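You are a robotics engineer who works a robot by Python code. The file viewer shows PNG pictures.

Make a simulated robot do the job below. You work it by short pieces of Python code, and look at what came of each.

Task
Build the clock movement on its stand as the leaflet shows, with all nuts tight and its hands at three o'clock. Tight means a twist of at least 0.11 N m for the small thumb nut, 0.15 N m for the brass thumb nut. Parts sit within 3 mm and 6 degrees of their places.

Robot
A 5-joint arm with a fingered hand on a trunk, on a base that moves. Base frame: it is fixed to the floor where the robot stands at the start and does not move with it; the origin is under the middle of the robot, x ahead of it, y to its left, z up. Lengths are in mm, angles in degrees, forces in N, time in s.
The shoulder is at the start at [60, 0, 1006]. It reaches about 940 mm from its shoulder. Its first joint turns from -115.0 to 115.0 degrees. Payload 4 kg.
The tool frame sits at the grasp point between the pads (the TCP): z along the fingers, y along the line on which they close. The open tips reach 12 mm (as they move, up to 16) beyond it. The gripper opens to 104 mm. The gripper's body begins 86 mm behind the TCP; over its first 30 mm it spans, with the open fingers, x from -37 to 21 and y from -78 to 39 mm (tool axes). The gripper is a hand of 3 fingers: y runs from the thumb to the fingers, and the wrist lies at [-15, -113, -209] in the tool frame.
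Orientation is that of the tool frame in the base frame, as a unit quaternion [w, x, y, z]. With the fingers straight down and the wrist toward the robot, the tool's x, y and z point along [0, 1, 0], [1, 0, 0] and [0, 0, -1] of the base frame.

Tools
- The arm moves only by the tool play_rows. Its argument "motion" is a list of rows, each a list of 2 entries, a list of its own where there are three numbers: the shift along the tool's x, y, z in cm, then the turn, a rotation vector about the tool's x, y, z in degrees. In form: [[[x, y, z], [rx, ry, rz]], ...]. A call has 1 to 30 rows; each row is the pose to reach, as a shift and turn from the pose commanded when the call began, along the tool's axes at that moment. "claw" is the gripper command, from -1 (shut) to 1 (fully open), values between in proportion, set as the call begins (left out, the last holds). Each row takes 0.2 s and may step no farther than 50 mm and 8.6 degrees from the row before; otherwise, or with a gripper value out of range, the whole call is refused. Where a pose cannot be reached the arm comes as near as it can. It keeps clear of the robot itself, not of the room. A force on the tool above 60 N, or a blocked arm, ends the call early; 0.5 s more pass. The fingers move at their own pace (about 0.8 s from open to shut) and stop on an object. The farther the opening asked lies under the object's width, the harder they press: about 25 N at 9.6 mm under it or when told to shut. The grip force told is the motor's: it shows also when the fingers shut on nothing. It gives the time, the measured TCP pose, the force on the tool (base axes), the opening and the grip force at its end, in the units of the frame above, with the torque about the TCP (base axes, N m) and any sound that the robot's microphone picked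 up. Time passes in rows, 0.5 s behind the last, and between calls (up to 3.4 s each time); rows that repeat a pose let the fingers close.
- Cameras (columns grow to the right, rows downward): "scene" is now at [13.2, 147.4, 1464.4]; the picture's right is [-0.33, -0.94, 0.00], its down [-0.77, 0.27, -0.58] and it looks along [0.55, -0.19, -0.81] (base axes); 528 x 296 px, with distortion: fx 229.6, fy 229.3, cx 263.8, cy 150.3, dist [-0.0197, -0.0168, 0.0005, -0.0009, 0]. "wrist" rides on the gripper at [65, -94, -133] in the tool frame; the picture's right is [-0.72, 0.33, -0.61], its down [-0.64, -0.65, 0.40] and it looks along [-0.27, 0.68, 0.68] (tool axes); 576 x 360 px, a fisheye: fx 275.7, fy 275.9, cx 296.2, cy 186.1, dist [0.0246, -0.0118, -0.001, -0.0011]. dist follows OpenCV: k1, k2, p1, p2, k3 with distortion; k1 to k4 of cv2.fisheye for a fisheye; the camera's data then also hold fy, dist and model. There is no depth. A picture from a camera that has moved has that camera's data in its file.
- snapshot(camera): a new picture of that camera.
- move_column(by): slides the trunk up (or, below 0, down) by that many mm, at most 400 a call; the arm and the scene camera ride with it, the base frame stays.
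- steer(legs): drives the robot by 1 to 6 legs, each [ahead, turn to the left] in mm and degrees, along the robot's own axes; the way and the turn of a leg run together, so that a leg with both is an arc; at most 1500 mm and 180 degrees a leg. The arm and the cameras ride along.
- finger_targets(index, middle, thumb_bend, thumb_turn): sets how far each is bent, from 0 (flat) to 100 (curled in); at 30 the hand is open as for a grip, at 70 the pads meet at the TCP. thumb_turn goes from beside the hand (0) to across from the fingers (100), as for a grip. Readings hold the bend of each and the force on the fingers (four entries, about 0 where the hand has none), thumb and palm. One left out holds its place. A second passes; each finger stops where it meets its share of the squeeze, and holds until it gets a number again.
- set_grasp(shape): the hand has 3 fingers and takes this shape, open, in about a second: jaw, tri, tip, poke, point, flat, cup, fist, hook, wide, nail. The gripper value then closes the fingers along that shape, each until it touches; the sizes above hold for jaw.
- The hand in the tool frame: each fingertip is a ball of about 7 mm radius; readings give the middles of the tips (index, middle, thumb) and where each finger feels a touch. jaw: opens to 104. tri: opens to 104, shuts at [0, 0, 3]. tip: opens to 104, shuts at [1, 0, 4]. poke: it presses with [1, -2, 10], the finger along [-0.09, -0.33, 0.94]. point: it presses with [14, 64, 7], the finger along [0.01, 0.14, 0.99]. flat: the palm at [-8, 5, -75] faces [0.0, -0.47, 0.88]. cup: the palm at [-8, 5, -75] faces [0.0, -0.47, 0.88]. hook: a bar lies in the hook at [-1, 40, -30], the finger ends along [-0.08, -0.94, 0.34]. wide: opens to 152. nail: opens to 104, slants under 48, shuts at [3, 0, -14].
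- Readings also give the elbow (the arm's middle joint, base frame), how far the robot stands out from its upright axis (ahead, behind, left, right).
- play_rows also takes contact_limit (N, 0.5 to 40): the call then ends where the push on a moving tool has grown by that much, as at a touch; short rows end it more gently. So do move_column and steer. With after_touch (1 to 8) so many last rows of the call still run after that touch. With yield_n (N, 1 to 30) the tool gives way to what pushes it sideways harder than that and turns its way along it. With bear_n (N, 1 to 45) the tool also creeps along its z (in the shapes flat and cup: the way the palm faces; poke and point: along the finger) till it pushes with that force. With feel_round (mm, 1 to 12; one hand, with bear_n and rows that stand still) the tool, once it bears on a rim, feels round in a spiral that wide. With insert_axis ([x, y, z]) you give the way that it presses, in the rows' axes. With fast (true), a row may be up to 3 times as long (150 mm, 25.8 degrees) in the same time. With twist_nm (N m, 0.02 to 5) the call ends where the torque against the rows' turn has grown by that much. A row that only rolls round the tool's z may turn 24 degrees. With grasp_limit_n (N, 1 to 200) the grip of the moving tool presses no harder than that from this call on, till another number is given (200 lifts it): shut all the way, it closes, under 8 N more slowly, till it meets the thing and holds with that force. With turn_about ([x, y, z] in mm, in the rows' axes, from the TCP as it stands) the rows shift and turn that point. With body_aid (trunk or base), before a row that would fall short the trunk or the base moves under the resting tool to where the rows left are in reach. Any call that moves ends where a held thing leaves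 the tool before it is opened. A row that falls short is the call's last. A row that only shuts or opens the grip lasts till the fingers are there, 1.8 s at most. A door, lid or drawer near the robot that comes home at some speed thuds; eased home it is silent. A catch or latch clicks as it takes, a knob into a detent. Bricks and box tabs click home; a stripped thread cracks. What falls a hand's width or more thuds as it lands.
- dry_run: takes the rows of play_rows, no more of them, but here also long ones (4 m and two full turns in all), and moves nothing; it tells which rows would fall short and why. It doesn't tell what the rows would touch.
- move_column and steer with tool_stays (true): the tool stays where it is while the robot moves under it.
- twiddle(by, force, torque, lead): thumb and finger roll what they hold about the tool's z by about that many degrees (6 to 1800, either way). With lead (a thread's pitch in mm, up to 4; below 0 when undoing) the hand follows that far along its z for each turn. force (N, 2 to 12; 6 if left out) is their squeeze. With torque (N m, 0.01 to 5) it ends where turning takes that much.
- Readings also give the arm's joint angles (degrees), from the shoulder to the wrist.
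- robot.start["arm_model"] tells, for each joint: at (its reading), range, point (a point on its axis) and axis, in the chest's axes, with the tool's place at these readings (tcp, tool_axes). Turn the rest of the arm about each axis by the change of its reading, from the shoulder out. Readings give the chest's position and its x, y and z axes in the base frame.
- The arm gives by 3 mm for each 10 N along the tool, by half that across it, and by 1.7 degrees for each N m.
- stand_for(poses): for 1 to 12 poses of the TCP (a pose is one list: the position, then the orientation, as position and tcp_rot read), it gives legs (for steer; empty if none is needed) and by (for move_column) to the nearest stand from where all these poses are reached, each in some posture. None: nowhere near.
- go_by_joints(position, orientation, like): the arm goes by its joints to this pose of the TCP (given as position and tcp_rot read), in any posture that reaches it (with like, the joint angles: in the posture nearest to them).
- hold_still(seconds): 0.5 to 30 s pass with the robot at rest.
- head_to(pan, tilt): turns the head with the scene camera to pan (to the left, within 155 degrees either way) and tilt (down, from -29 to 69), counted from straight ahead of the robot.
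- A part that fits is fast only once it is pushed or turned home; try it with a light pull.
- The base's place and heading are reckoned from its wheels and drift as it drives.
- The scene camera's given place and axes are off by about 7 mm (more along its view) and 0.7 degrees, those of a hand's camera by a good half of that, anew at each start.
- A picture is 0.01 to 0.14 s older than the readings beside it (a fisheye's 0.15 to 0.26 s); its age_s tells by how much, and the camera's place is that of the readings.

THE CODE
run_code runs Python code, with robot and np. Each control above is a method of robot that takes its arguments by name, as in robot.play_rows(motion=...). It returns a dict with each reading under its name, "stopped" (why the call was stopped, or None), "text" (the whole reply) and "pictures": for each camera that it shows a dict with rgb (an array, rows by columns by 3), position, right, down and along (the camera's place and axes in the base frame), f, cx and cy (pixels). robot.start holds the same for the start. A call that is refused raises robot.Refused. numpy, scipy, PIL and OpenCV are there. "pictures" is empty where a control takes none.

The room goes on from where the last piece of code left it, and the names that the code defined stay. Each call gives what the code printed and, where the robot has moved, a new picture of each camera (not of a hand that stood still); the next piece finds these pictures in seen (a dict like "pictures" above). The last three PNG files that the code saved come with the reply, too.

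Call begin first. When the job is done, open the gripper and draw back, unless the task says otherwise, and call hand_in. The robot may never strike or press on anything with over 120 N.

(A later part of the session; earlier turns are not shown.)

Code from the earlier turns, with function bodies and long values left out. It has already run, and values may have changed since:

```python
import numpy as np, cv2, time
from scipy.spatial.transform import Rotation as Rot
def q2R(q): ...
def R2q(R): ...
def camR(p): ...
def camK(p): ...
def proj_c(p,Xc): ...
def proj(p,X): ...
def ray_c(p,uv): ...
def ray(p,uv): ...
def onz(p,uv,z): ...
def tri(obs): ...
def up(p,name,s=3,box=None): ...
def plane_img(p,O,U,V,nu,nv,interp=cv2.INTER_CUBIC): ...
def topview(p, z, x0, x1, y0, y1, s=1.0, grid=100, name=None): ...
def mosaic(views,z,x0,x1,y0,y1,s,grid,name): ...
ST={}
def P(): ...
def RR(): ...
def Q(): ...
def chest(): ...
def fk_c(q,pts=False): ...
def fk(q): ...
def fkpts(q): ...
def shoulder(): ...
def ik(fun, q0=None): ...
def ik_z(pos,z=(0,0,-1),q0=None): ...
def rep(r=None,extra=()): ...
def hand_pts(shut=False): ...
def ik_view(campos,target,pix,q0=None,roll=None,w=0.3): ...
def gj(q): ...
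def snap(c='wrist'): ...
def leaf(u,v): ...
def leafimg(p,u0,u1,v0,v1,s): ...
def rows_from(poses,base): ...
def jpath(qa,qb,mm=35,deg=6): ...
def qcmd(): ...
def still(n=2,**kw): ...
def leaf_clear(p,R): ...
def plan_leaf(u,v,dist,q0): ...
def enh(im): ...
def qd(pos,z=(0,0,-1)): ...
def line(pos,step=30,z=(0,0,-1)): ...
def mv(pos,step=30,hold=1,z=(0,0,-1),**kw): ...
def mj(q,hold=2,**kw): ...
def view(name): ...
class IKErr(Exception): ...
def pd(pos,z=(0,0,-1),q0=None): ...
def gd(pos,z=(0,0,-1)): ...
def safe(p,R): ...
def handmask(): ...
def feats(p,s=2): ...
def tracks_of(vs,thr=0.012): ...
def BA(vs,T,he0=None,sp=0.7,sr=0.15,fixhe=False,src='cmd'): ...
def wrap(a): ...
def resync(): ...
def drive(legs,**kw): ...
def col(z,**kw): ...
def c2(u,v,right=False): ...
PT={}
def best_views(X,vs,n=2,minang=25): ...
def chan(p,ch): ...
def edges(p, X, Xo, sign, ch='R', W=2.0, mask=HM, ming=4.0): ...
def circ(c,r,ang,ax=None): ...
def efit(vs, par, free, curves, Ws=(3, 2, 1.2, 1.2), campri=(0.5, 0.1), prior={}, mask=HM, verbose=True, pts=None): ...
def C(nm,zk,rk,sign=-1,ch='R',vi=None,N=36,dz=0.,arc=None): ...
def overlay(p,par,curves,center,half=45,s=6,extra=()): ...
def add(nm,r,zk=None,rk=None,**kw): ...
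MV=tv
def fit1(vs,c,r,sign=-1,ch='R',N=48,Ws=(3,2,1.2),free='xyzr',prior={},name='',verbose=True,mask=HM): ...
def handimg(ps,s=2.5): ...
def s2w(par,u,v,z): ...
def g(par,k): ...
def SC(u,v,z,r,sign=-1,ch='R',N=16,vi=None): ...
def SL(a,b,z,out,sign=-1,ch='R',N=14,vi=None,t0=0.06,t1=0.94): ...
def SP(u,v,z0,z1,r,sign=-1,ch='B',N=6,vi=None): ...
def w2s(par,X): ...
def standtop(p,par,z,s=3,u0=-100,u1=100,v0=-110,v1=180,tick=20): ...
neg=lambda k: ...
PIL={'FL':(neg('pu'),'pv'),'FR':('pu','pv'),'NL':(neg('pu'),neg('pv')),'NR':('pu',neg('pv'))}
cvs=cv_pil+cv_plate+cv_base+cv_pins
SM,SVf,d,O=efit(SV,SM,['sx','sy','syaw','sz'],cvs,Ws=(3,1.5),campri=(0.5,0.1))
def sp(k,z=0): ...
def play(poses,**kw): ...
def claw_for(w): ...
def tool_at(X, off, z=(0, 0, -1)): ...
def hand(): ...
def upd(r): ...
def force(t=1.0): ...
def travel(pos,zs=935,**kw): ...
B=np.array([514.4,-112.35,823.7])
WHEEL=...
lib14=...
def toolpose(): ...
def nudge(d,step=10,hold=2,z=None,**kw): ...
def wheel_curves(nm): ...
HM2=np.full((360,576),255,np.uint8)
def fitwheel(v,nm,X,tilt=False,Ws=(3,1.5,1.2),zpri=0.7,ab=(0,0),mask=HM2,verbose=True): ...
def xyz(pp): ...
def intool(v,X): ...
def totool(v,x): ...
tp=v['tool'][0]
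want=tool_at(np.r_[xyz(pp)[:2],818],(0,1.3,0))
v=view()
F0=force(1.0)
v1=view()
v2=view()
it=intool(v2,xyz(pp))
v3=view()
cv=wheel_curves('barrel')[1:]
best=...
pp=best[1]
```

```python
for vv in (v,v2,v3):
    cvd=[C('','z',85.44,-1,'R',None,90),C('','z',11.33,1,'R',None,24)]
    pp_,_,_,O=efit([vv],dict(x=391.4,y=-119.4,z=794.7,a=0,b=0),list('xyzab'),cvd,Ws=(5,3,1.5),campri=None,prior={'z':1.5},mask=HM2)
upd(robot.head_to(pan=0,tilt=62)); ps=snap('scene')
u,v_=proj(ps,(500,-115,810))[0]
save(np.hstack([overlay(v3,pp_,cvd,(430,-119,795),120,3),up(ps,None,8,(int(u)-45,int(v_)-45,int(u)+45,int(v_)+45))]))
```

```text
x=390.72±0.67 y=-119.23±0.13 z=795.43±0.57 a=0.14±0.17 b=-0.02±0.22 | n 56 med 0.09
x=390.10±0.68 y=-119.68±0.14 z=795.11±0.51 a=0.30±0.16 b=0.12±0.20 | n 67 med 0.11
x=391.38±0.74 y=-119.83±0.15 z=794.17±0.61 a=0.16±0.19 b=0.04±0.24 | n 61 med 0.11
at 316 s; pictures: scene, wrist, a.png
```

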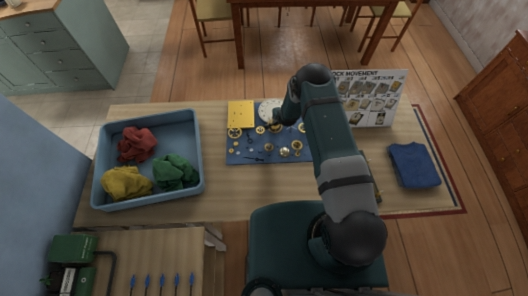

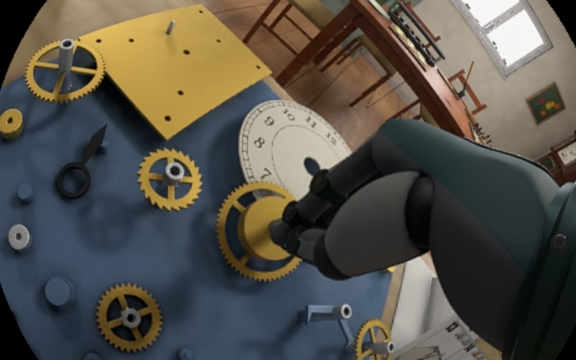

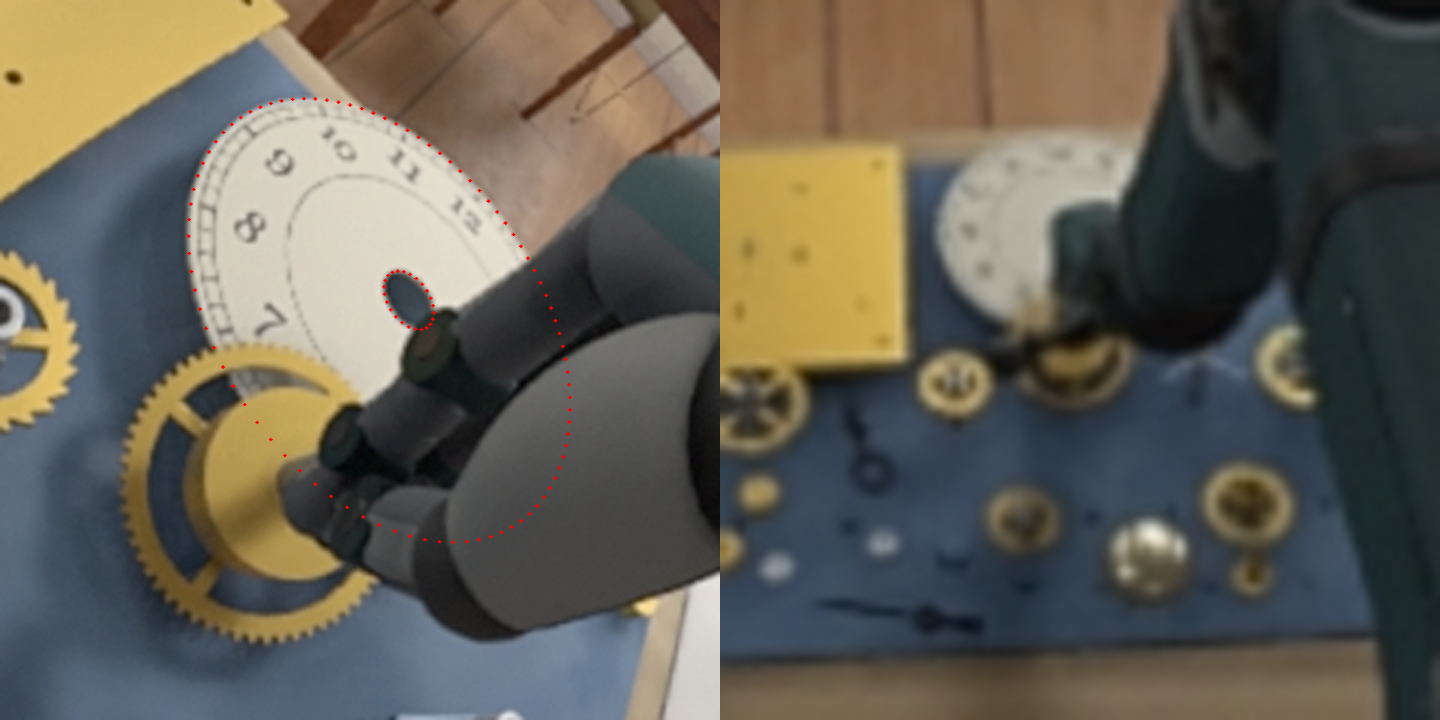

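```python
lib15=r'''
def axR(par,nm=''):
    if nm+'a' not in par: return np.eye(3)
    a,b=np.radians([par[nm+'a'],par[nm+'b']]); return Rot.from_rotvec([-b,a,0]).as_matrix()
def C(nm,zk,rk,sign=-1,ch='R',vi=None,N=36,dz=0.,arc=None):
    ang=np.linspace(0,2*np.pi,N,endpoint=False) if arc is None else np.radians(np.linspace(arc[0],arc[1],N))
    u=np.stack([np.cos(ang),np.sin(ang),0*ang],1)
    def fn(par,p):
        M=axR(par,nm); c=np.array([par[nm+'x'],par[nm+'y'],par[nm+'z']])+M[:,2]*(par[zk]-par[nm+'z']+(par[dz] if isinstance(dz,str) else dz))
        r=par[rk] if isinstance(rk,str) else rk; uu=u@M.T
        return c+r*uu,c+(r+.5)*uu
    return (fn,sign,ch,vi)
def part_pose(X,off,axis,down=(0,0,-1)):
    # tool pose that puts the tool-frame point off at X, with the tool-frame direction axis pointing down
    X=np.array(X,float); off=np.array(off,float); axis=np.array(axis,float)/np.linalg.norm(axis); c,Cc=chest(); d=Cc.T@(X-c)-[60,0,0]
    q,e=ik(lambda p,R,q: np.r_[p+R@off-X,300*(R@axis-np.array(down,float))],[np.clip(-np.degrees(np.arctan2(d[1],d[0])),-110,110),30,90,20,0])
    if e>1.0 or q[2]>145.5 or q[2]<6 or q[1]<-17: raise IKErr(f'{X} {e:.1f} {q}')
    return fk(q)
def pline(X,off,axis,step=30,deg=5):
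    p,R=ST['cmd']; off=np.array(off,float); axis=np.array(axis,float)/np.linalg.norm(axis); a=p+R@off; X=np.array(X,float); d0=R@axis
    n=max(1,int(np.ceil(max(np.linalg.norm(X-a)/step,np.degrees(np.arccos(np.clip(-d0[2],-1,1)))/deg))))
    out=[]
    for k in range(1,n+1):
        d=d0*(1-k/n)+np.array([0,0,-1.])*k/n; out.append(part_pose(a+(X-a)*k/n,off,axis,d/np.linalg.norm(d)))
    return out
def pmv(X,off,axis,step=30,hold=2,**kw):
    ps=pline(X,off,axis,step); return play(ps+ps[-1:]*hold,**kw)
def held(v,pp,L):
    # bottom point and downward axis of the held part, in tool axes
    up_=axR(pp)[:,2]; return intool(v,xyz(pp)-up_*L),-up_@v['tool'][1]
'''
open('lib15.py','w').write(lib15); exec(lib15)
it=intool(v3,xyz(pp))
r=nudge([0,0,18],step=3); rep(); hand(); print(force(2.0)-F0)
v4=view(); X=totool(v4,it); cv=wheel_curves('barrel')[1:]
pp,_,_,O=efit([v4],dict(x=X[0],y=X[1],z=X[2],a=14.7,b=1),list('xyzab'),cv,Ws=(6,4,2,1.2),campri=None,prior={'z':5,'x':5,'y':5},mask=HM2)
print(intool(v4,xyz(pp)),held(v4,pp,54))
save(overlay(v4,pp,wheel_curves('barrel'),xyz(pp),80,5))
```

```text
extra: {'stopped in row 2': 'the held thing left the tool; the commanded pose is now the measured one'}
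pos [ 513.6 -112.7  844.1] z [-0.  0. -1.] yawY -170.8 F [0.2, -0.3, -0.5] M [-0.04, -0.01, 0.03] w 0.1 gf 14.6 stop: stopped in row 2: the held thing left the tool; the commanded pose is now the measured one
  w 0.1 gf 14.6 ff [0.0, 0.0, 0.0, 0.0, 0.1, 0.0] tips [[8.3, -1.4, 1.5], [-10.0, 3.6, 2.0], [0.1, 0.5, 0.2]] touch None
[-0.24  0.18 -0.03]
x=500.44±0.32 y=-117.00±0.26 z=841.54±0.43 a=14.23±0.42 b=0.96±0.37 | n 66 med 0.12
[ 2.18 13.68  2.62] (array([ 1.01, 26.86, 54.98]), array([-0.02,  0.24,  0.97]))
at 319 s; pictures: scene, wrist, a.png
```

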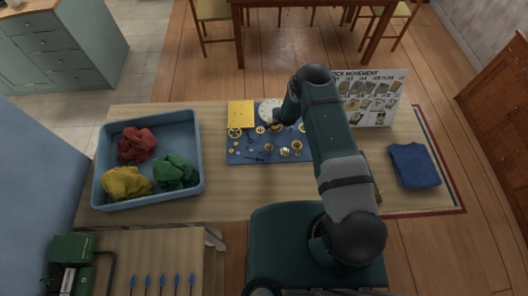

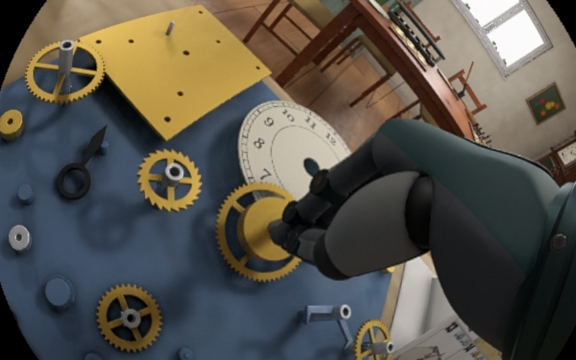

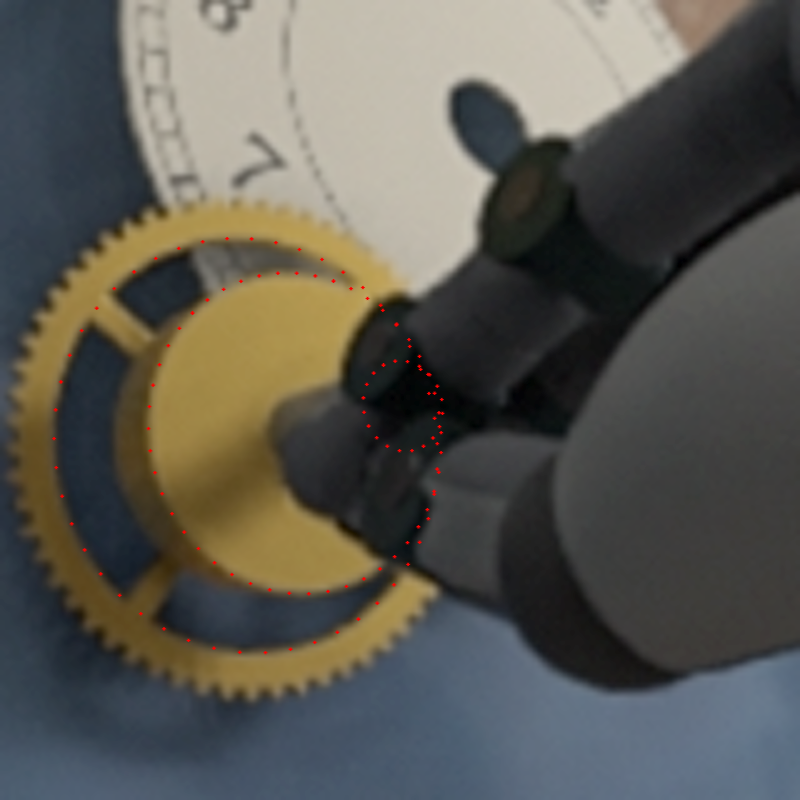

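```python
mv(P()+[0,0,40],step=5); gd((560,-90,890))
BV=[]
for pos in [(560,-90,890),(600,-40,870),(500,-20,880),(440,-30,880),(560,-150,880)]:
    mv(pos,hold=3); BV.append(view())
pp0=dict(pp); pp,tv,d,O=efit(BV,pp0,list('xyzab'),wheel_curves('barrel'),Ws=(4,2,1.2),campri=(0.5,0.1))
save(np.vstack([np.hstack([overlay(tv[i],pp,wheel_curves('barrel')[:1],xyz(pp)-[0,0,35],60,4) for i in ii]) for ii in ((0,1,2),(3,4,4))]))
```

```text
x=499.76±0.29 y=-116.37±0.25 z=840.22±0.33 a=14.54±0.12 b=0.48±0.11 | n 411 med 0.15
at 329 s; pictures: scene, wrist, a.png
```

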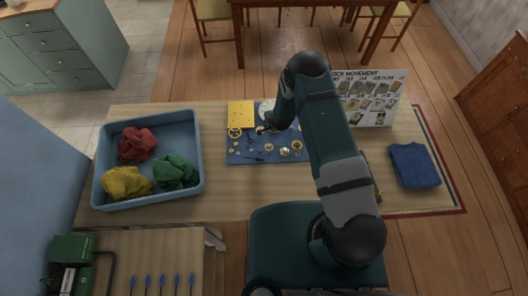

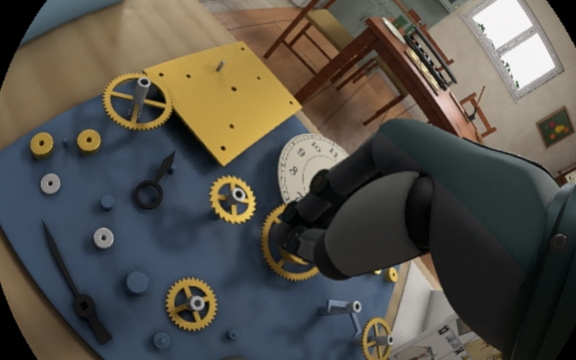

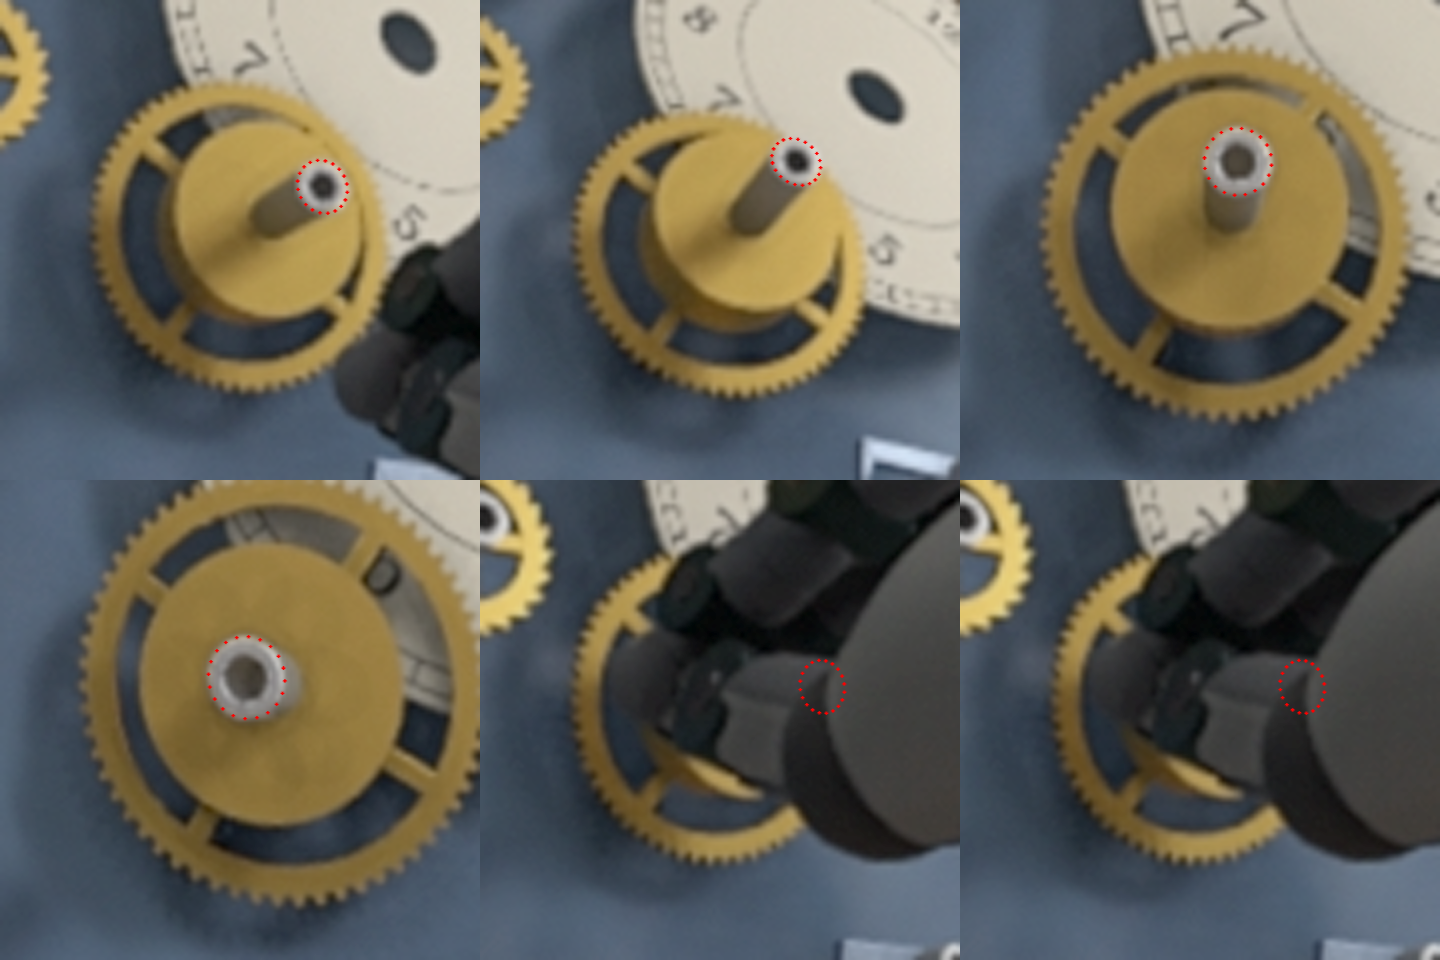

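```python
upd(robot.set_grasp(shape='tip')); still(3,claw=claw_for(34),grasp_limit_n=6); hand()
upv=axR(pp)[:,2]; top=xyz(pp)
def tilt_pose(X,zt,off=(0,0,0)): return part_pose(X,off,(0,0,1),zt)
q,e=qd(top+upv*45,-upv); mj(q); rep(); gj(q)
mv(top+upv*20,z=-upv,step=10,hold=3); v=view(); pq=fitwheel(v,'barrel',top,tilt=True,ab=(pp['a'],pp['b'])); it=intool(v,xyz(pq)); print(it)
R_=ST['cmd'][1]; nudge(R_@np.array([it[0]-0.4,it[1]+0.3,10]),step=5)
r=nudge(R_@np.array([0,0,it[2]-10+8.5]),step=4,contact_limit=3); rep()
v=view(); pq=fitwheel(v,'barrel',top,tilt=True,ab=(pp['a'],pp['b'])); it=intool(v,xyz(pq)); print(it,held(v,pq,54))
save(overlay(v,pq,wheel_curves('barrel'),xyz(pq),80,4))
```

```text
w 34.0 gf 0.0 ff [0.0, 0.0, 0.1, 0.0, 0.0, 0.0] tips [[-0.6, 23.0, 4.0], [-9.1, -4.4, -46.6], [-0.3, -24.9, 3.3]] touch None
pos [ 511.3 -115.1  883.8] z [-0.25 -0.01 -0.97] yawY -167.8 F [0.0, 0.5, 0.0] M [0.0, -0.02, 0.0] w 34.6 gf 0.1 stop: None
x=500.44±0.38 y=-117.29±0.19 z=840.94±0.35 a=14.07±0.31 b=0.65±0.26 | n 72 med 0.12
[ 1.26  0.23 18.66]
pos [ 496.9 -117.8  832.5] z [-0.25 -0.01 -0.97] yawY -167.8 F [-0.2, 0.5, -0.3] M [0.01, 0.01, 0.02] w 34.6 gf 0.0 stop: None
x=500.81±0.41 y=-116.85±0.24 z=840.46±0.34 a=14.62±0.33 b=0.04±0.32 | n 49 med 0.19
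[-0.35 -1.65 -8.17] (array([-0.74, -1.67, 45.83]), array([-0.01, -0.  ,  1.  ]))
at 338 s; pictures: scene, wrist, a.png
```

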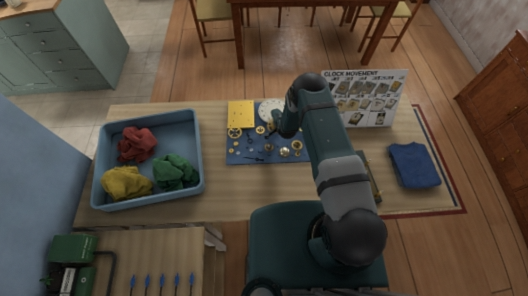

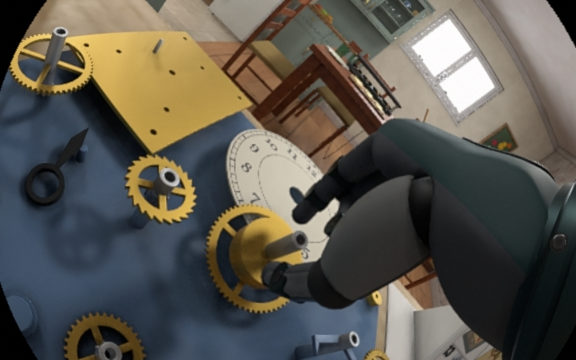

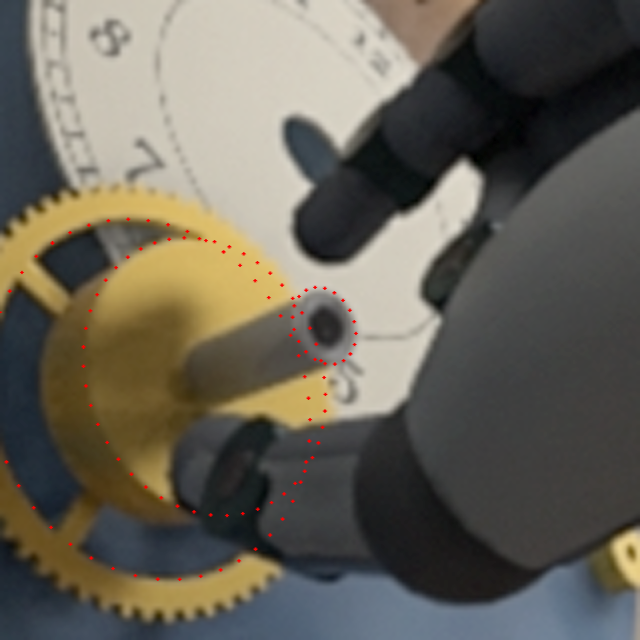

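```python
nudge(R_@np.array([-0.7,-1.2,0])); F0=force(2.0)
r=still(6,claw=claw_for(4),grasp_limit_n=7); rep(); hand()
v1=view(); pq=fitwheel(v1,'barrel',xyz(pq),tilt=True,ab=(pq['a'],pq['b'])); it=intool(v1,xyz(pq)); print(it,held(v1,pq,54))
r=nudge([0,0,6],step=2); rep(); hand(); print(force(2.0)-F0)
v2=view(); pq2=fitwheel(v2,'barrel',totool(v2,it),tilt=True,ab=(pq['a'],pq['b']),zpri=2,Ws=(5,3,1.5,1.2)); print(intool(v2,xyz(pq2)),held(v2,pq2,54))
save(np.hstack([overlay(v1,pq,wheel_curves('barrel'),xyz(pq),80,4),overlay(v2,pq2,wheel_curves('barrel'),xyz(pq2),80,4)]))
```

```text
pos [ 498.4 -116.6  833.4] z [-0.25 -0.01 -0.97] yawY -167.8 F [-0.5, -0.5, 0.6] M [0.0, 0.02, 0.0] w 9.2 gf 6.9 stop: None
  w 9.2 gf 6.9 ff [5.7, 0.1, 0.0, 0.0, 5.8, 0.0] tips [[0.5, 8.0, 4.1], [-8.0, -3.4, -58.9], [-0.2, -12.3, 1.7]] touch [[0.8, 4.3, 4.4], None, [-0.8, -7.7, 2.6]]
x=502.10±0.35 y=-114.66±0.19 z=840.58±0.29 a=14.22±0.41 b=1.82±0.29 | n 57 med 0.13
[-1.44 -1.96 -8.  ] (array([-0.13, -2.02, 45.99]), array([ 0.02, -0.  ,  1.  ]))
pos [ 498.6 -116.8  838.8] z [-0.25 -0.01 -0.97] yawY -167.7 F [-0.5, 0.0, -1.7] M [0.01, 0.0, -0.02] w 8.1 gf 7.1 stop: None
  w 8.1 gf 7.1 ff [5.7, 0.0, 0.1, 0.0, 5.9, 0.0] tips [[0.5, 8.0, 4.1], [-8.0, -3.4, -58.9], [-0.6, -12.8, 3.0]] touch [[-0.8, 3.9, 4.3], None, [-1.5, -7.2, 3.6]]
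[-0.05  0.   -1.35]
x=501.45±0.38 y=-114.49±0.20 z=845.96±0.33 a=11.91±0.44 b=2.77±0.31 | n 53 med 0.16
[-1.88 -1.42 -7.5 ] (array([ 0.73, -3.3 , 46.4 ]), array([ 0.05, -0.03,  1.  ]))
at 346 s; pictures: scene, wrist, a.png
```

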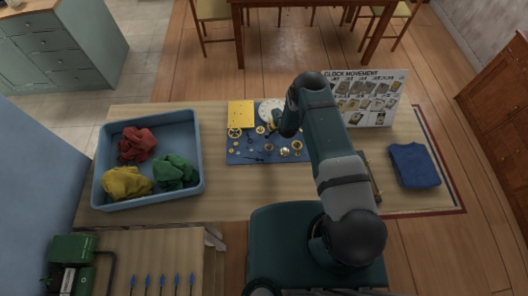

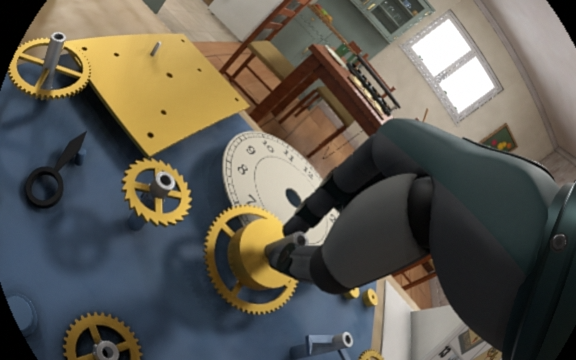

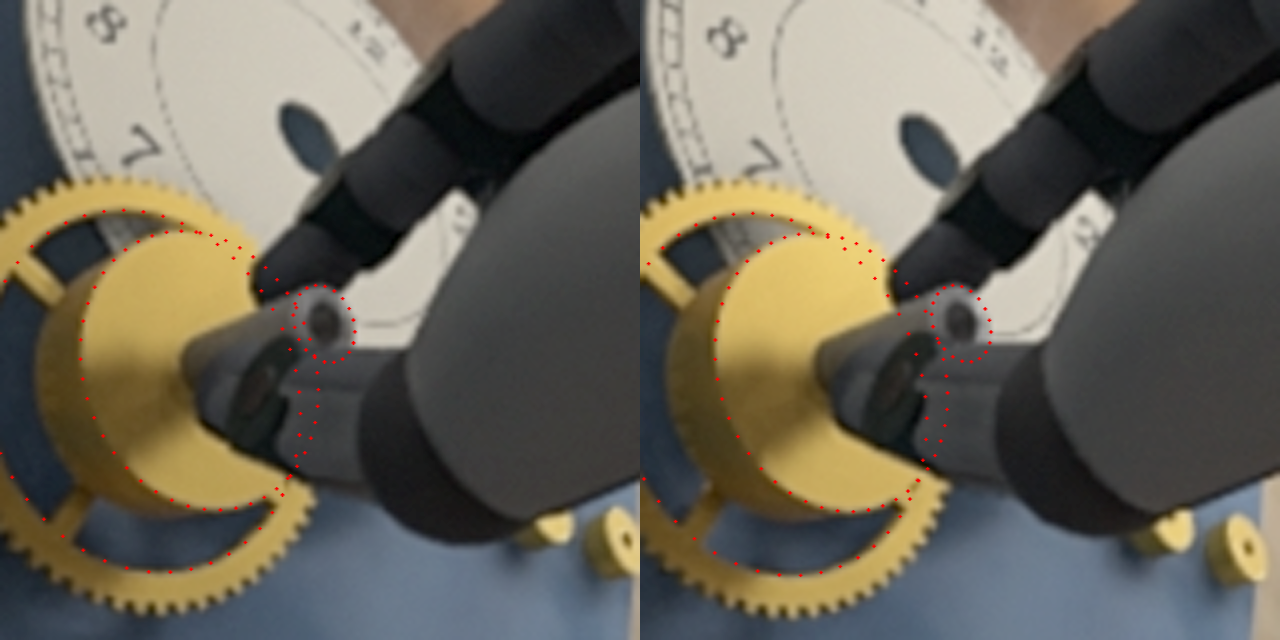

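```python
it=intool(v2,xyz(pq2))
r=nudge([0,0,25],step=5); rep(); hand()
r=pmv(ST['cmd'][0]+[15,0,10],(0,0,0),(0,0,1)); rep(); hand()
def inhand(nm,it,ax=(0,0,1),Ws=(5,3,1.5,1.2),zpri=1.0,v=None):
    v=view() if v is None else v; u=-v['tool'][1]@np.array(ax,float)
    pq=fitwheel(v,nm,totool(v,it),tilt=True,ab=np.degrees(u[:2]),zpri=zpri,Ws=Ws)
    it=intool(v,xyz(pq)); b,a=held(v,pq,WHEEL[nm]['L']); print('  top',it,'bottom',b,'axis deg',np.degrees(a[:2])); return v,pq,it,b,a
v,pq,it,bot,ax=inhand('barrel',it)
robot.hold_still(seconds=3)
v,pq,it,bot,ax=inhand('barrel',it,ax); hand()
save(overlay(v,pq,wheel_curves('barrel'),xyz(pq),80,4))
```

```text
pos [ 497.6 -116.5  864. ] z [-0.25 -0.01 -0.97] yawY -167.9 F [0.5, -0.2, -2.3] M [-0.03, -0.01, 0.03] w 7.6 gf 7.2 stop: None
  w 7.6 gf 7.2 ff [5.4, 0.0, 0.1, 0.0, 5.5, 0.1] tips [[1.0, 9.6, 4.0], [-8.0, -3.4, -58.9], [0.6, -11.6, 1.8]] touch [[0.4, 4.6, 3.5], None, [-1.2, -6.4, 2.9]]
pos [ 514.2 -115.8  875. ] z [-0.  0. -1.] yawY -170.5 F [-0.5, 0.9, -1.1] M [0.0, -0.03, 0.03] w 7.6 gf 7.4 stop: None
  w 7.6 gf 7.4 ff [5.4, 0.0, 0.0, 0.1, 5.2, 0.1] tips [[1.0, 9.6, 4.0], [-8.0, -3.4, -58.9], [0.6, -11.6, 1.8]] touch [[-1.0, 4.3, 3.9], None, [-0.5, -5.9, 2.7]]
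x=513.68±0.26 y=-114.45±0.17 z=882.38±0.33 a=-5.19±0.31 b=0.86±0.22 | n 56 med 0.16
  top [-1.71 -0.04 -7.81] bottom [-0.05 -4.78 45.95] axis deg [ 1.76 -5.02]
x=514.40±0.28 y=-113.86±0.20 z=882.31±0.36 a=-3.72±0.36 b=1.17±0.27 | n 48 med 0.16
  top [-2.17 -0.84 -7.75] bottom [-0.45 -4.16 46.12] axis deg [ 1.82 -3.52]
  w 7.6 gf 7.4 ff [5.4, 0.0, 0.0, 0.1, 5.2, 0.1] tips [[1.0, 9.6, 4.0], [-8.0, -3.4, -58.9], [0.6, -11.6, 1.8]] touch [[-1.0, 4.3, 3.9], None, [-0.5, -5.9, 2.7]]
at 352 s; pictures: scene, wrist, a.png
```

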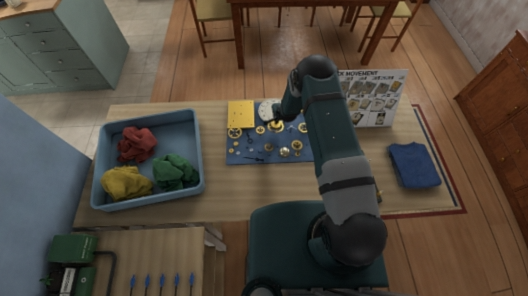

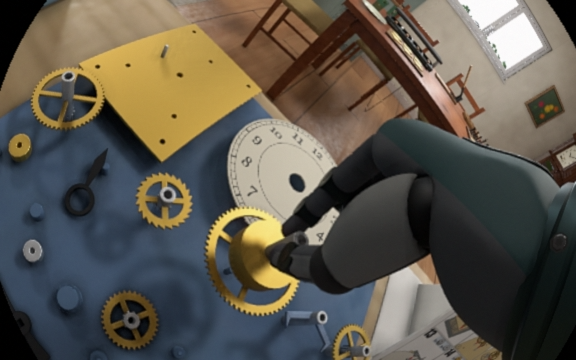

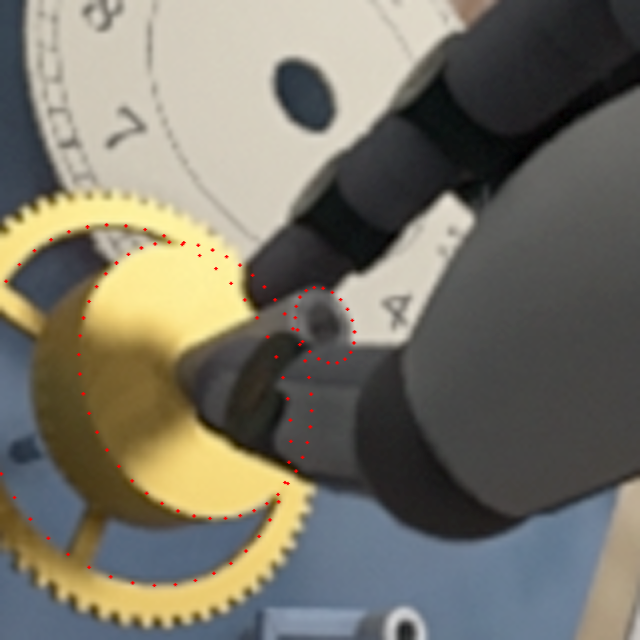

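```python
for k in ('barrel','centre','third','escape','anchor','minw'):
    pp_,cv=fit1(MV,PT[k],3.1,1,'L',N=16,Ws=(1.5,1.2),name=k)
lib16=r'''
def wheel_curves(nm):
    W=WHEEL[nm]; cv=[C('','z',W['top'],-1,W.get('ch','B'),None,20)]
    if W.get('hole',3.0): cv.append(C('','z',W.get('hole',3.0),1,'L',None,20))
    for dz,r,sg in W['rings']: cv.append(C('','z',r,sg,'R',None,64,dz=dz))
    return cv
def inhand(nm,it,ax=(0,0,1),Ws=(5,3,1.5,1.2),zpri=1.0,v=None,n=1):
    v=view(n=n) if v is None else v; u=-v['tool'][1]@np.array(ax,float)
    pq=fitwheel(v,nm,totool(v,it),tilt=True,ab=np.degrees(u[:2]),zpri=zpri,Ws=Ws,verbose=False)
    it=intool(v,xyz(pq)); b,a=held(v,pq,WHEEL[nm]['L']); print('  top',it,'bottom',b,'axis deg',np.degrees(a[:2])); return v,pq,it,b,a
'''
open('lib16.py','w').write(lib16); exec(lib16)
for i in range(3): v,pq,it,bot,ax=inhand('barrel',it,ax,Ws=(2,1.5,1.2))
save(overlay(v,pq,wheel_curves('barrel'),xyz(pq)-[0,0,20],60,6))
```

```text
barrel: x=514.45±0.09 y=-112.33±0.07 z=823.95±0.17 r=3.22±0.05 | n 76 med 0.15
centre: x=536.26±0.18 y=-321.36±0.14 z=823.55±0.25 r=3.56±0.07 | n 80 med 0.28
third: x=506.29±0.64 y=32.47±0.33 z=823.79±0.69 r=2.89±0.12 | n 32 med 0.20
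escape: x=528.79±0.13 y=-191.74±0.09 z=823.58±0.18 r=3.14±0.06 | n 80 med 0.18
anchor: x=509.87±0.15 y=-34.45±0.10 z=823.55±0.29 r=3.20±0.07 | n 48 med 0.18
minw: x=605.04±0.13 y=-147.12±0.10 z=787.82±0.26 r=2.67±0.07 | n 64 med 0.11
  top [-1.85 -0.75 -7.54] bottom [-0.55 -4.1  46.34] axis deg [ 1.38 -3.56]
  top [-1.92 -0.72 -7.51] bottom [-0.54 -4.11 46.37] axis deg [ 1.46 -3.6 ]
  top [-1.96 -0.71 -7.52] bottom [-0.53 -4.12 46.35] axis deg [ 1.51 -3.62]
at 352 s; pictures: a.png
```

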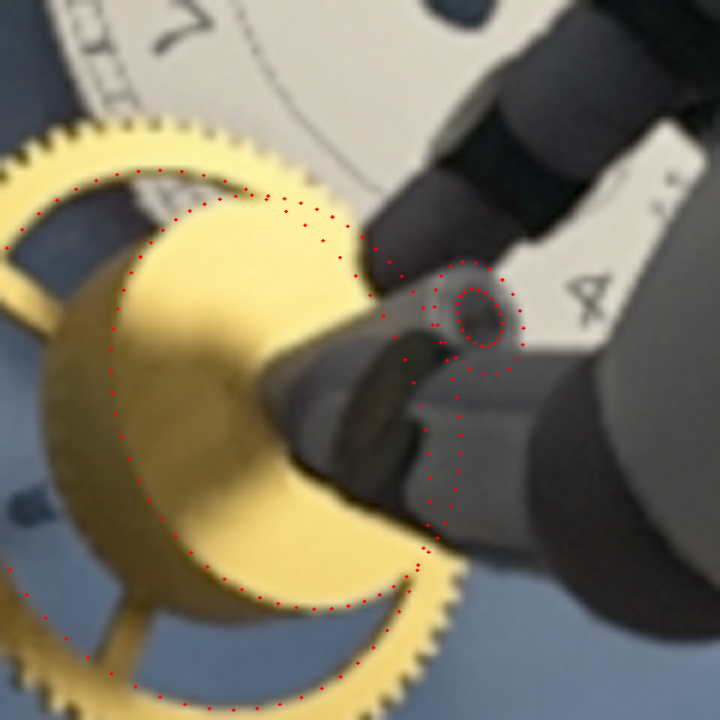

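```python
lib17=r'''
def hull_mask(m,v,X,grow=3):
    h=cv2.convexHull(np.clip(proj(v,X),-500,1200).astype(np.int32)); cv2.fillConvexPoly(m,h,0); cv2.polylines(m,[h],True,0,2*grow); return m
HMC=np.full((360,576),255,np.uint8)
cv2.fillPoly(HMC,[np.array([(272,205),(320,155),(380,112),(576,112),(576,360),(420,300),(330,300),(262,275),(262,250)])],0)
_j,_i=np.meshgrid(np.arange(576),np.arange(360)); HMC[np.hypot(_j-296,_i-186)>292]=0
ANG=np.linspace(0,2*np.pi,24,endpoint=False)
def disc(pp,dz,r): return C('','z',r,dz=dz,N=24)[0](pp,None)[0]
def sp(k,z=0,M=None):
    M=SM if M is None else M
    if k in PIL: return s2w(M,g(M,PIL[k][0]),g(M,PIL[k][1]),z)
    if k=='centre': return s2w(M,0,0,z)
    return s2w(M,M[k+'u'],M[k+'v'],z)
PLACED=[]   # discs (key, z, r) that hide parts of the stand
def standmask(v,extra=(),base=None):
    m=(HMC if base is None else base).copy()
    for X in extra: hull_mask(m,v,X)
    for k,z,r in PLACED: hull_mask(m,v,circ(sp(k,z),r,ANG),2)
    return m
def fitstand(v,extra=(),curves=None,Ws=(3,1.5,1.2),verbose=True,base=None,free=('sx','sy','syaw','sz')):
    m=standmask(v,extra,base)
    M,_,_,O=efit([v],SM,list(free),CVS if curves is None else curves,Ws=Ws,campri=None,prior={'sz':0.6,'syaw':0.15},mask=m,verbose=verbose)
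    v['O']=O; return M
def showfit(v,center,half=90,s=4,sets=(),pts=()):
    u,w=proj(v,center)[0]; u0=int(np.clip(u-half,0,576-2*half)); v0=int(np.clip(w-half,0,360-2*half))
    im=gain(up(v,None,s,(u0,v0,u0+2*half,v0+2*half)),1.3).copy()
    def dot(a,c,r=18):
        a=(a-[u0,v0]+0.5)*s-0.5; cv2.circle(im,(int(a[0]*16),int(a[1]*16)),r,c,-1,cv2.LINE_AA,4)
    for par,cvl,c in sets:
        for cc in cvl:
            for a in proj(v,cc[0](par,v)[0]):
                if np.abs(a).max()<1500: dot(a,c)
    for X,c in pts:
        for a in proj(v,X): dot(a,c,30)
    return im
'''
open('lib17.py','w').write(lib17); exec(lib17)
CVS=cvs
WHEEL['barrel']['R']=[(-47.8,41.5),(-30,25)]; WHEEL['centre']['R']=[(-23.8,35.5)]; WHEEL['third']['R']=[(-17,30)]; WHEEL['escape']['R']=[(-10,23)]; WHEEL['minw']['R']=[(-14.3,23)]
def over(nm,key,ztip,it,ax):
    v,pq,it,bot,ax=inhand(nm,it,ax,Ws=(3,1.5,1.2))
    M=fitstand(v,[disc(pq,dz,r) for dz,r in WHEEL[nm]['R']])
    b=totool(v,bot); tgt=sp(key,ztip,M); d=tgt-b; print('  target-bottom',d,'tilt',np.round([pq['a'],pq['b']],2))
    return v,pq,M,it,bot,ax,d
b0=ST['cmd'][0]+ST['cmd'][1]@bot
pmv([b0[0],b0[1],905],bot,ax,hold=0)
tg=s2w(SM,0,-46-8,905)
pmv([700,100,905],bot,ax,step=20,hold=0); pmv(s2w(SM,-60,-60,905),bot,ax,step=20,hold=0); pmv(tg,bot,ax,step=15,hold=4); rep(); hand()
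v,pq,M,it,bot,ax,d=over('barrel','barrel',843,it,ax)
save(showfit(v,xyz(pq)-[0,0,60],150,3,[(M,CVS,(0,255,0)),(pq,wheel_curves('barrel'),(255,0,0))]))
```

```text
Traceback (most recent call last):
  File "code46", line 48, in <module>
    pmv([700,100,905],bot,ax,step=20,hold=0); pmv(s2w(SM,-60,-60,905),bot,ax,step=20,hold=0); pmv(tg,bot,ax,step=15,hold=4); rep(); hand()
                                              ~~~^^^^^^^^^^^^^^^^^^^^^^^^^^^^^^^^^^^^^^^^^^^
IKErr: [818.42 186.16 905.08] 0.0 [ 36.59  53.97 145.66 -60.29  -2.32]
at 356 s; pictures: scene, wrist
```

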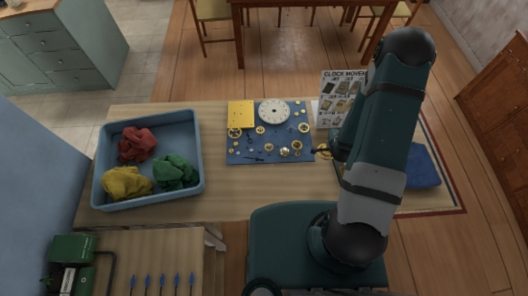

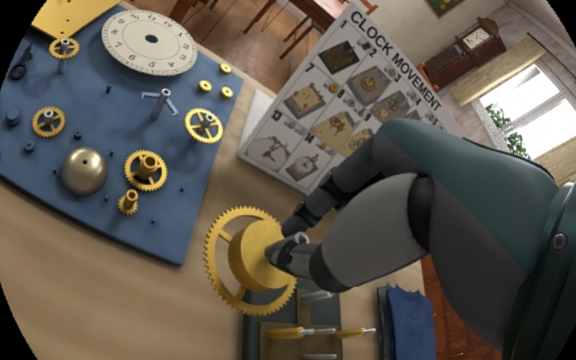

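```python
pmv([740,200,912],bot,ax,step=20,hold=0); pmv(np.r_[tg[:2],912],bot,ax,step=15,hold=4); rep(); hand()
v,pq,M,it,bot,ax,d=over('barrel','barrel',843,it,ax)
save(showfit(v,xyz(pq)-[0,0,60],150,3,[(M,CVS,(0,255,0)),(pq,wheel_curves('barrel'),(255,0,0))]))
```

```text
pos [845.  276.  957.6] z [-0.03  0.07 -1.  ] yawY 131.9 F [0.3, 0.3, -0.4] M [0.04, -0.03, -0.02] w 6.8 gf 7.5 stop: None
  w 6.8 gf 7.5 ff [4.5, 0.0, 0.0, 0.0, 4.4, 0.0] tips [[2.1, 6.7, 3.7], [-8.0, -3.4, -58.9], [1.2, -10.6, 3.3]] touch [[0.8, 3.4, 4.2], None, [-1.6, -6.2, 3.4]]
  top [-2.94 -1.31 -7.49] bottom [ 1.64 -4.32 46.23] axis deg [ 4.86 -3.2 ]
sx=794.34±0.11 sy=268.70±0.11 syaw=189.07±0.06 sz=0.57±0.23 | n 139 med 0.21
  target-bottom [ -5.95   1.01 -68.03] tilt [2.87 1.91]
at 361 s; pictures: scene, wrist, a.png
```

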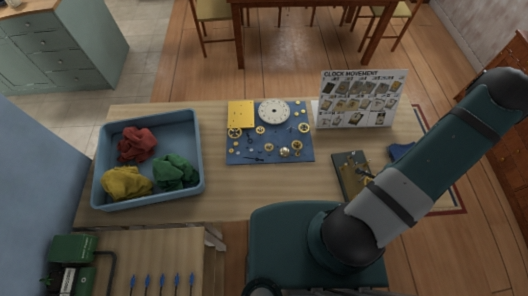

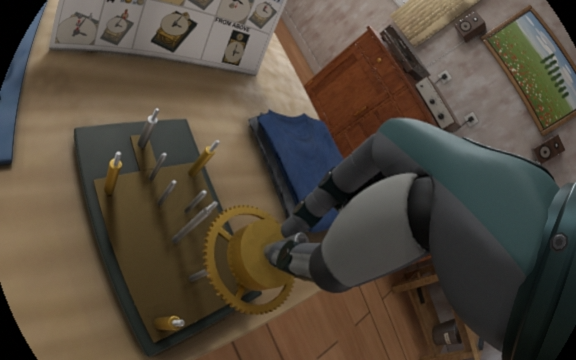

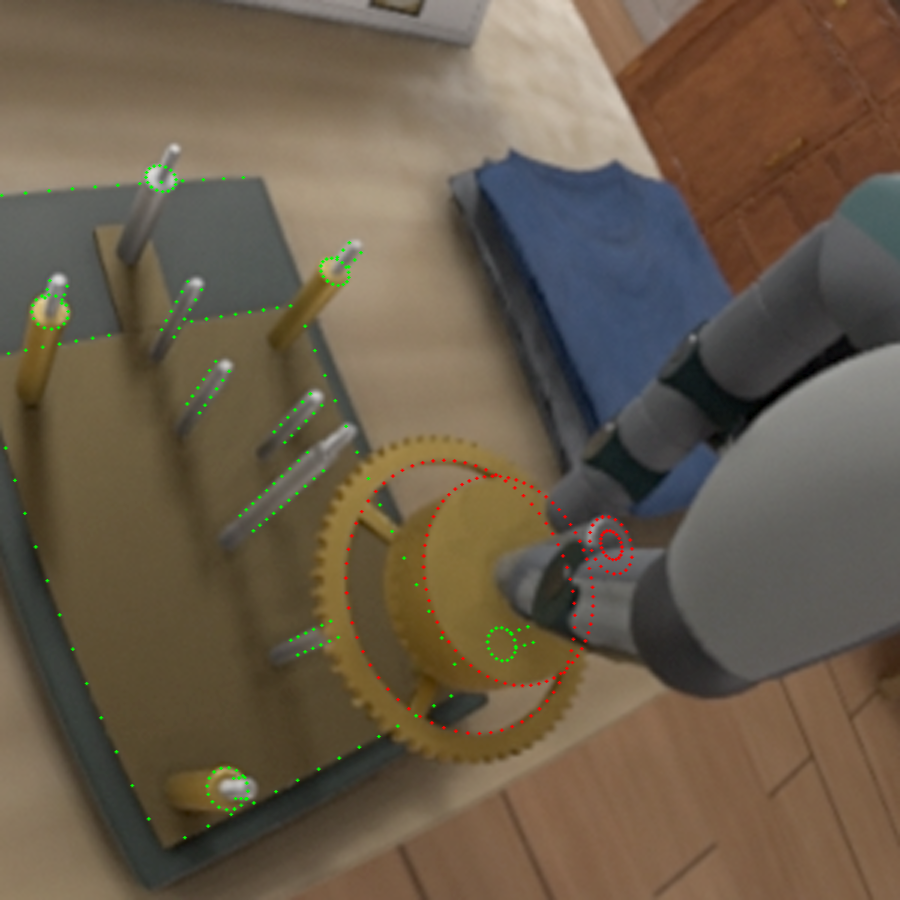

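```python
def cb(bot): return ST['cmd'][0]+ST['cmd'][1]@bot
pmv(cb(bot)+[d[0]+4,d[1]+0.6,d[2]+10],bot,ax,step=15,hold=2)
v,pq,M,it,bot,ax,d=over('barrel','barrel',843,it,ax); hand()
pmv(cb(bot)+d+[0,0,4],bot,ax,step=5,hold=2)
v,pq,M,it,bot,ax,d=over('barrel','barrel',843,it,ax); hand()
im1=showfit(v,xyz(pq)-[0,0,30],70,5,[(M,CVS,(0,255,0)),(pq,wheel_curves('barrel'),(255,0,0))])
if np.hypot(*d[:2])<2:
    pmv(cb(bot)+np.r_[d[:2],0],bot,ax,hold=1); z0=cb(bot)[2]+d[2]-843
    r=pmv(cb(bot)+[0,0,d[2]-20],bot,ax,step=2,hold=1,contact_limit=2.5); rep(); hand(); print('bottom z',cb(bot)[2]-z0)
v,pq,M,it,bot,ax,d=over('barrel','barrel',843,it,ax)
save(np.hstack([im1,showfit(v,xyz(pq)-[0,0,30],70,5,[(M,CVS,(0,255,0)),(pq,wheel_curves('barrel'),(255,0,0))])]))
```

```text
top [-3.66 -0.89 -6.89] bottom [ 2.73 -4.73 46.59] axis deg [ 6.79 -4.07]
sx=794.48±0.10 sy=268.70±0.11 syaw=189.09±0.06 sz=-0.24±0.17 | n 137 med 0.25
  target-bottom [ -3.49   0.13 -10.25] tilt [0.55 2.09]
  w 6.6 gf 7.4 ff [4.6, 0.1, 0.0, 0.1, 4.4, 0.1] tips [[2.1, 6.7, 3.7], [-8.0, -3.4, -58.9], [1.2, -10.6, 3.3]] touch [[-0.1, 4.4, 3.9], None, [-1.0, -6.0, 3.8]]
  top [-3.54 -0.98 -7.08] bottom [ 2.95 -4.47 46.41] axis deg [ 6.89 -3.69]
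sx=794.49±0.09 sy=268.01±0.10 syaw=189.11±0.06 sz=0.75±0.15 | n 134 med 0.24
  target-bottom [ 0.21 -0.53 -3.3 ] tilt [ 0.47 -0.08]
  w 6.6 gf 6.8 ff [4.5, 0.0, 0.0, 0.0, 4.6, 0.0] tips [[2.1, 6.7, 3.7], [-8.0, -3.4, -58.9], [1.2, -10.6, 3.3]] touch [[-0.6, 4.0, 3.9], None, [-1.0, -6.0, 2.7]]
pos [837.4 274.  870.3] z [ 0.03  0.14 -0.99] yawY 140.6 F [0.3, -0.2, -0.8] M [-0.03, -0.01, 0.03] w 6.6 gf 7.1 stop: None
  w 6.6 gf 7.1 ff [4.4, 0.1, 0.1, 0.1, 4.5, 0.1] tips [[2.1, 6.7, 3.7], [-8.0, -3.4, -58.9], [1.2, -10.6, 3.3]] touch [[-0.2, 4.6, 4.0], None, [-1.0, -6.2, 2.9]]
bottom z 823.0000000000002
  top [-3.7  -0.82 -6.91] bottom [ 3.62 -5.11 46.42] axis deg [ 7.76 -4.56]
sx=795.09±0.09 sy=268.00±0.10 syaw=189.03±0.05 sz=-0.98±0.14 | n 141 med 0.27
  target-bottom [ 0.3   0.89 18.22] tilt [-0.18  1.19]
at 367 s; pictures: scene, wrist, a.png
```

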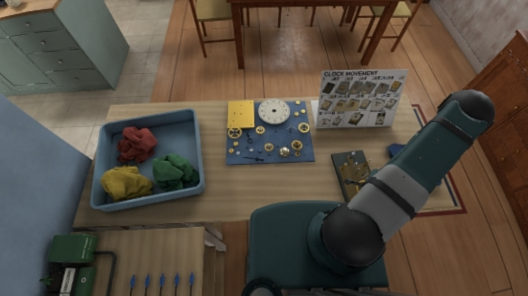

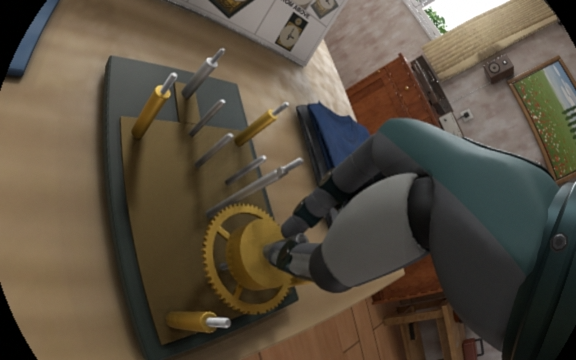

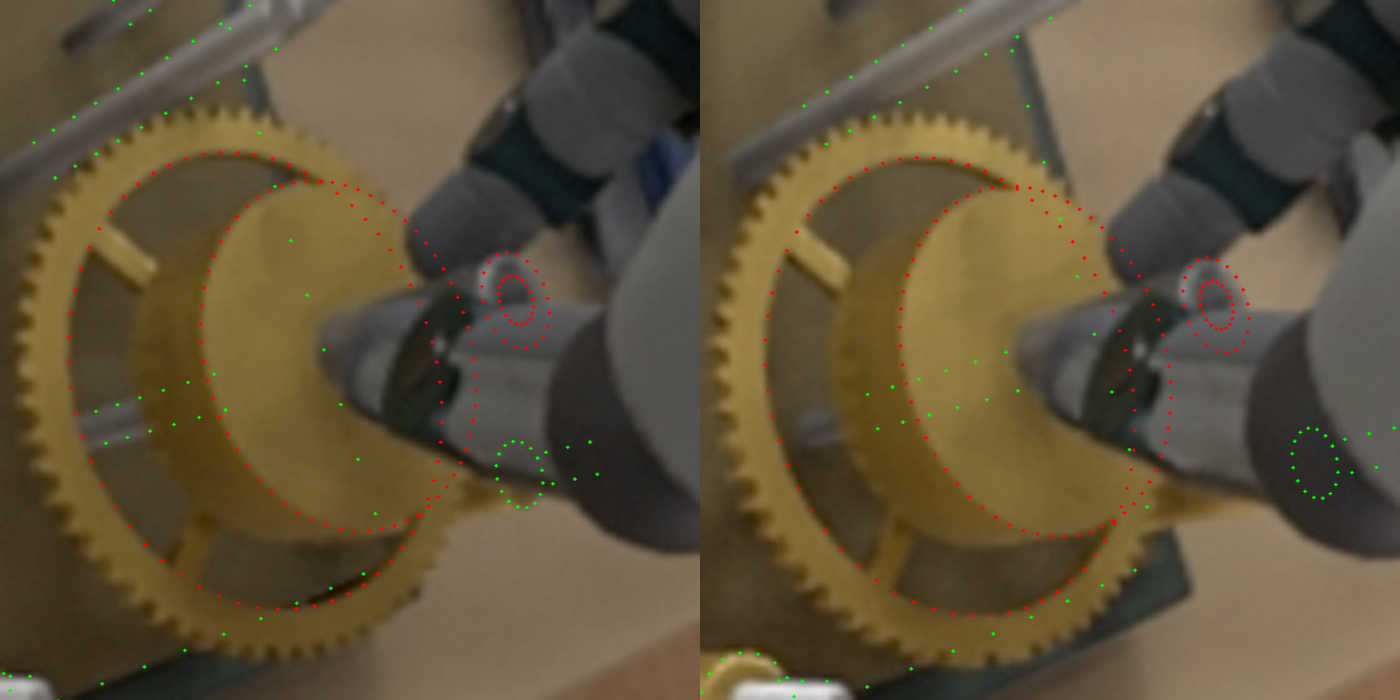

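```python
z0=cb(bot)[2]+d[2]-843
r=pmv(cb(bot)+[0.1,0.4,d[2]-843+785],bot,ax,step=2,hold=1,contact_limit=2.5); rep(); hand(); print('bottom z',cb(bot)[2]-z0)
v,pq,M,it,bot,ax,d=over('barrel','barrel',787,it,ax)
save(showfit(v,xyz(pq)-[0,0,30],90,4,[(M,CVS,(0,255,0)),(pq,wheel_curves('barrel'),(255,0,0))]))
```

```text
extra: {'stopped in row 21': "the force on the tool changed by as much as was asked; the commanded pose now lies on the row's line, as far a"}
pos [835.7 274.5 834.6] z [ 0.02  0.15 -0.99] yawY 141.4 F [0.2, 0.3, 0.0] M [0.01, -0.02, -0.02] w 8.0 gf 7.0 stop: stopped in row 21: the force on the tool changed by as much as was asked; the commanded pose now lies on the row's line, as far along as the tool got
  w 8.0 gf 7.0 ff [5.4, 0.1, 0.0, 0.1, 5.6, 0.1] tips [[2.1, 6.7, 3.7], [-8.0, -3.4, -58.9], [0.8, -11.5, 2.0]] touch [[-0.1, 3.2, 3.7], None, [-0.8, -6.2, 3.3]]
bottom z 788.6309894325409
  top [-4.76 -0.69 -7.16] bottom [ 2.86 -5.25 46.1 ] axis deg [ 8.09 -4.84]
sx=794.39±0.09 sy=268.59±0.09 syaw=189.00±0.05 sz=0.63±0.10 | n 128 med 0.23
  target-bottom [-0.05  0.1  -0.65] tilt [-0.02  0.5 ]
at 371 s; pictures: scene, wrist, a.png
```

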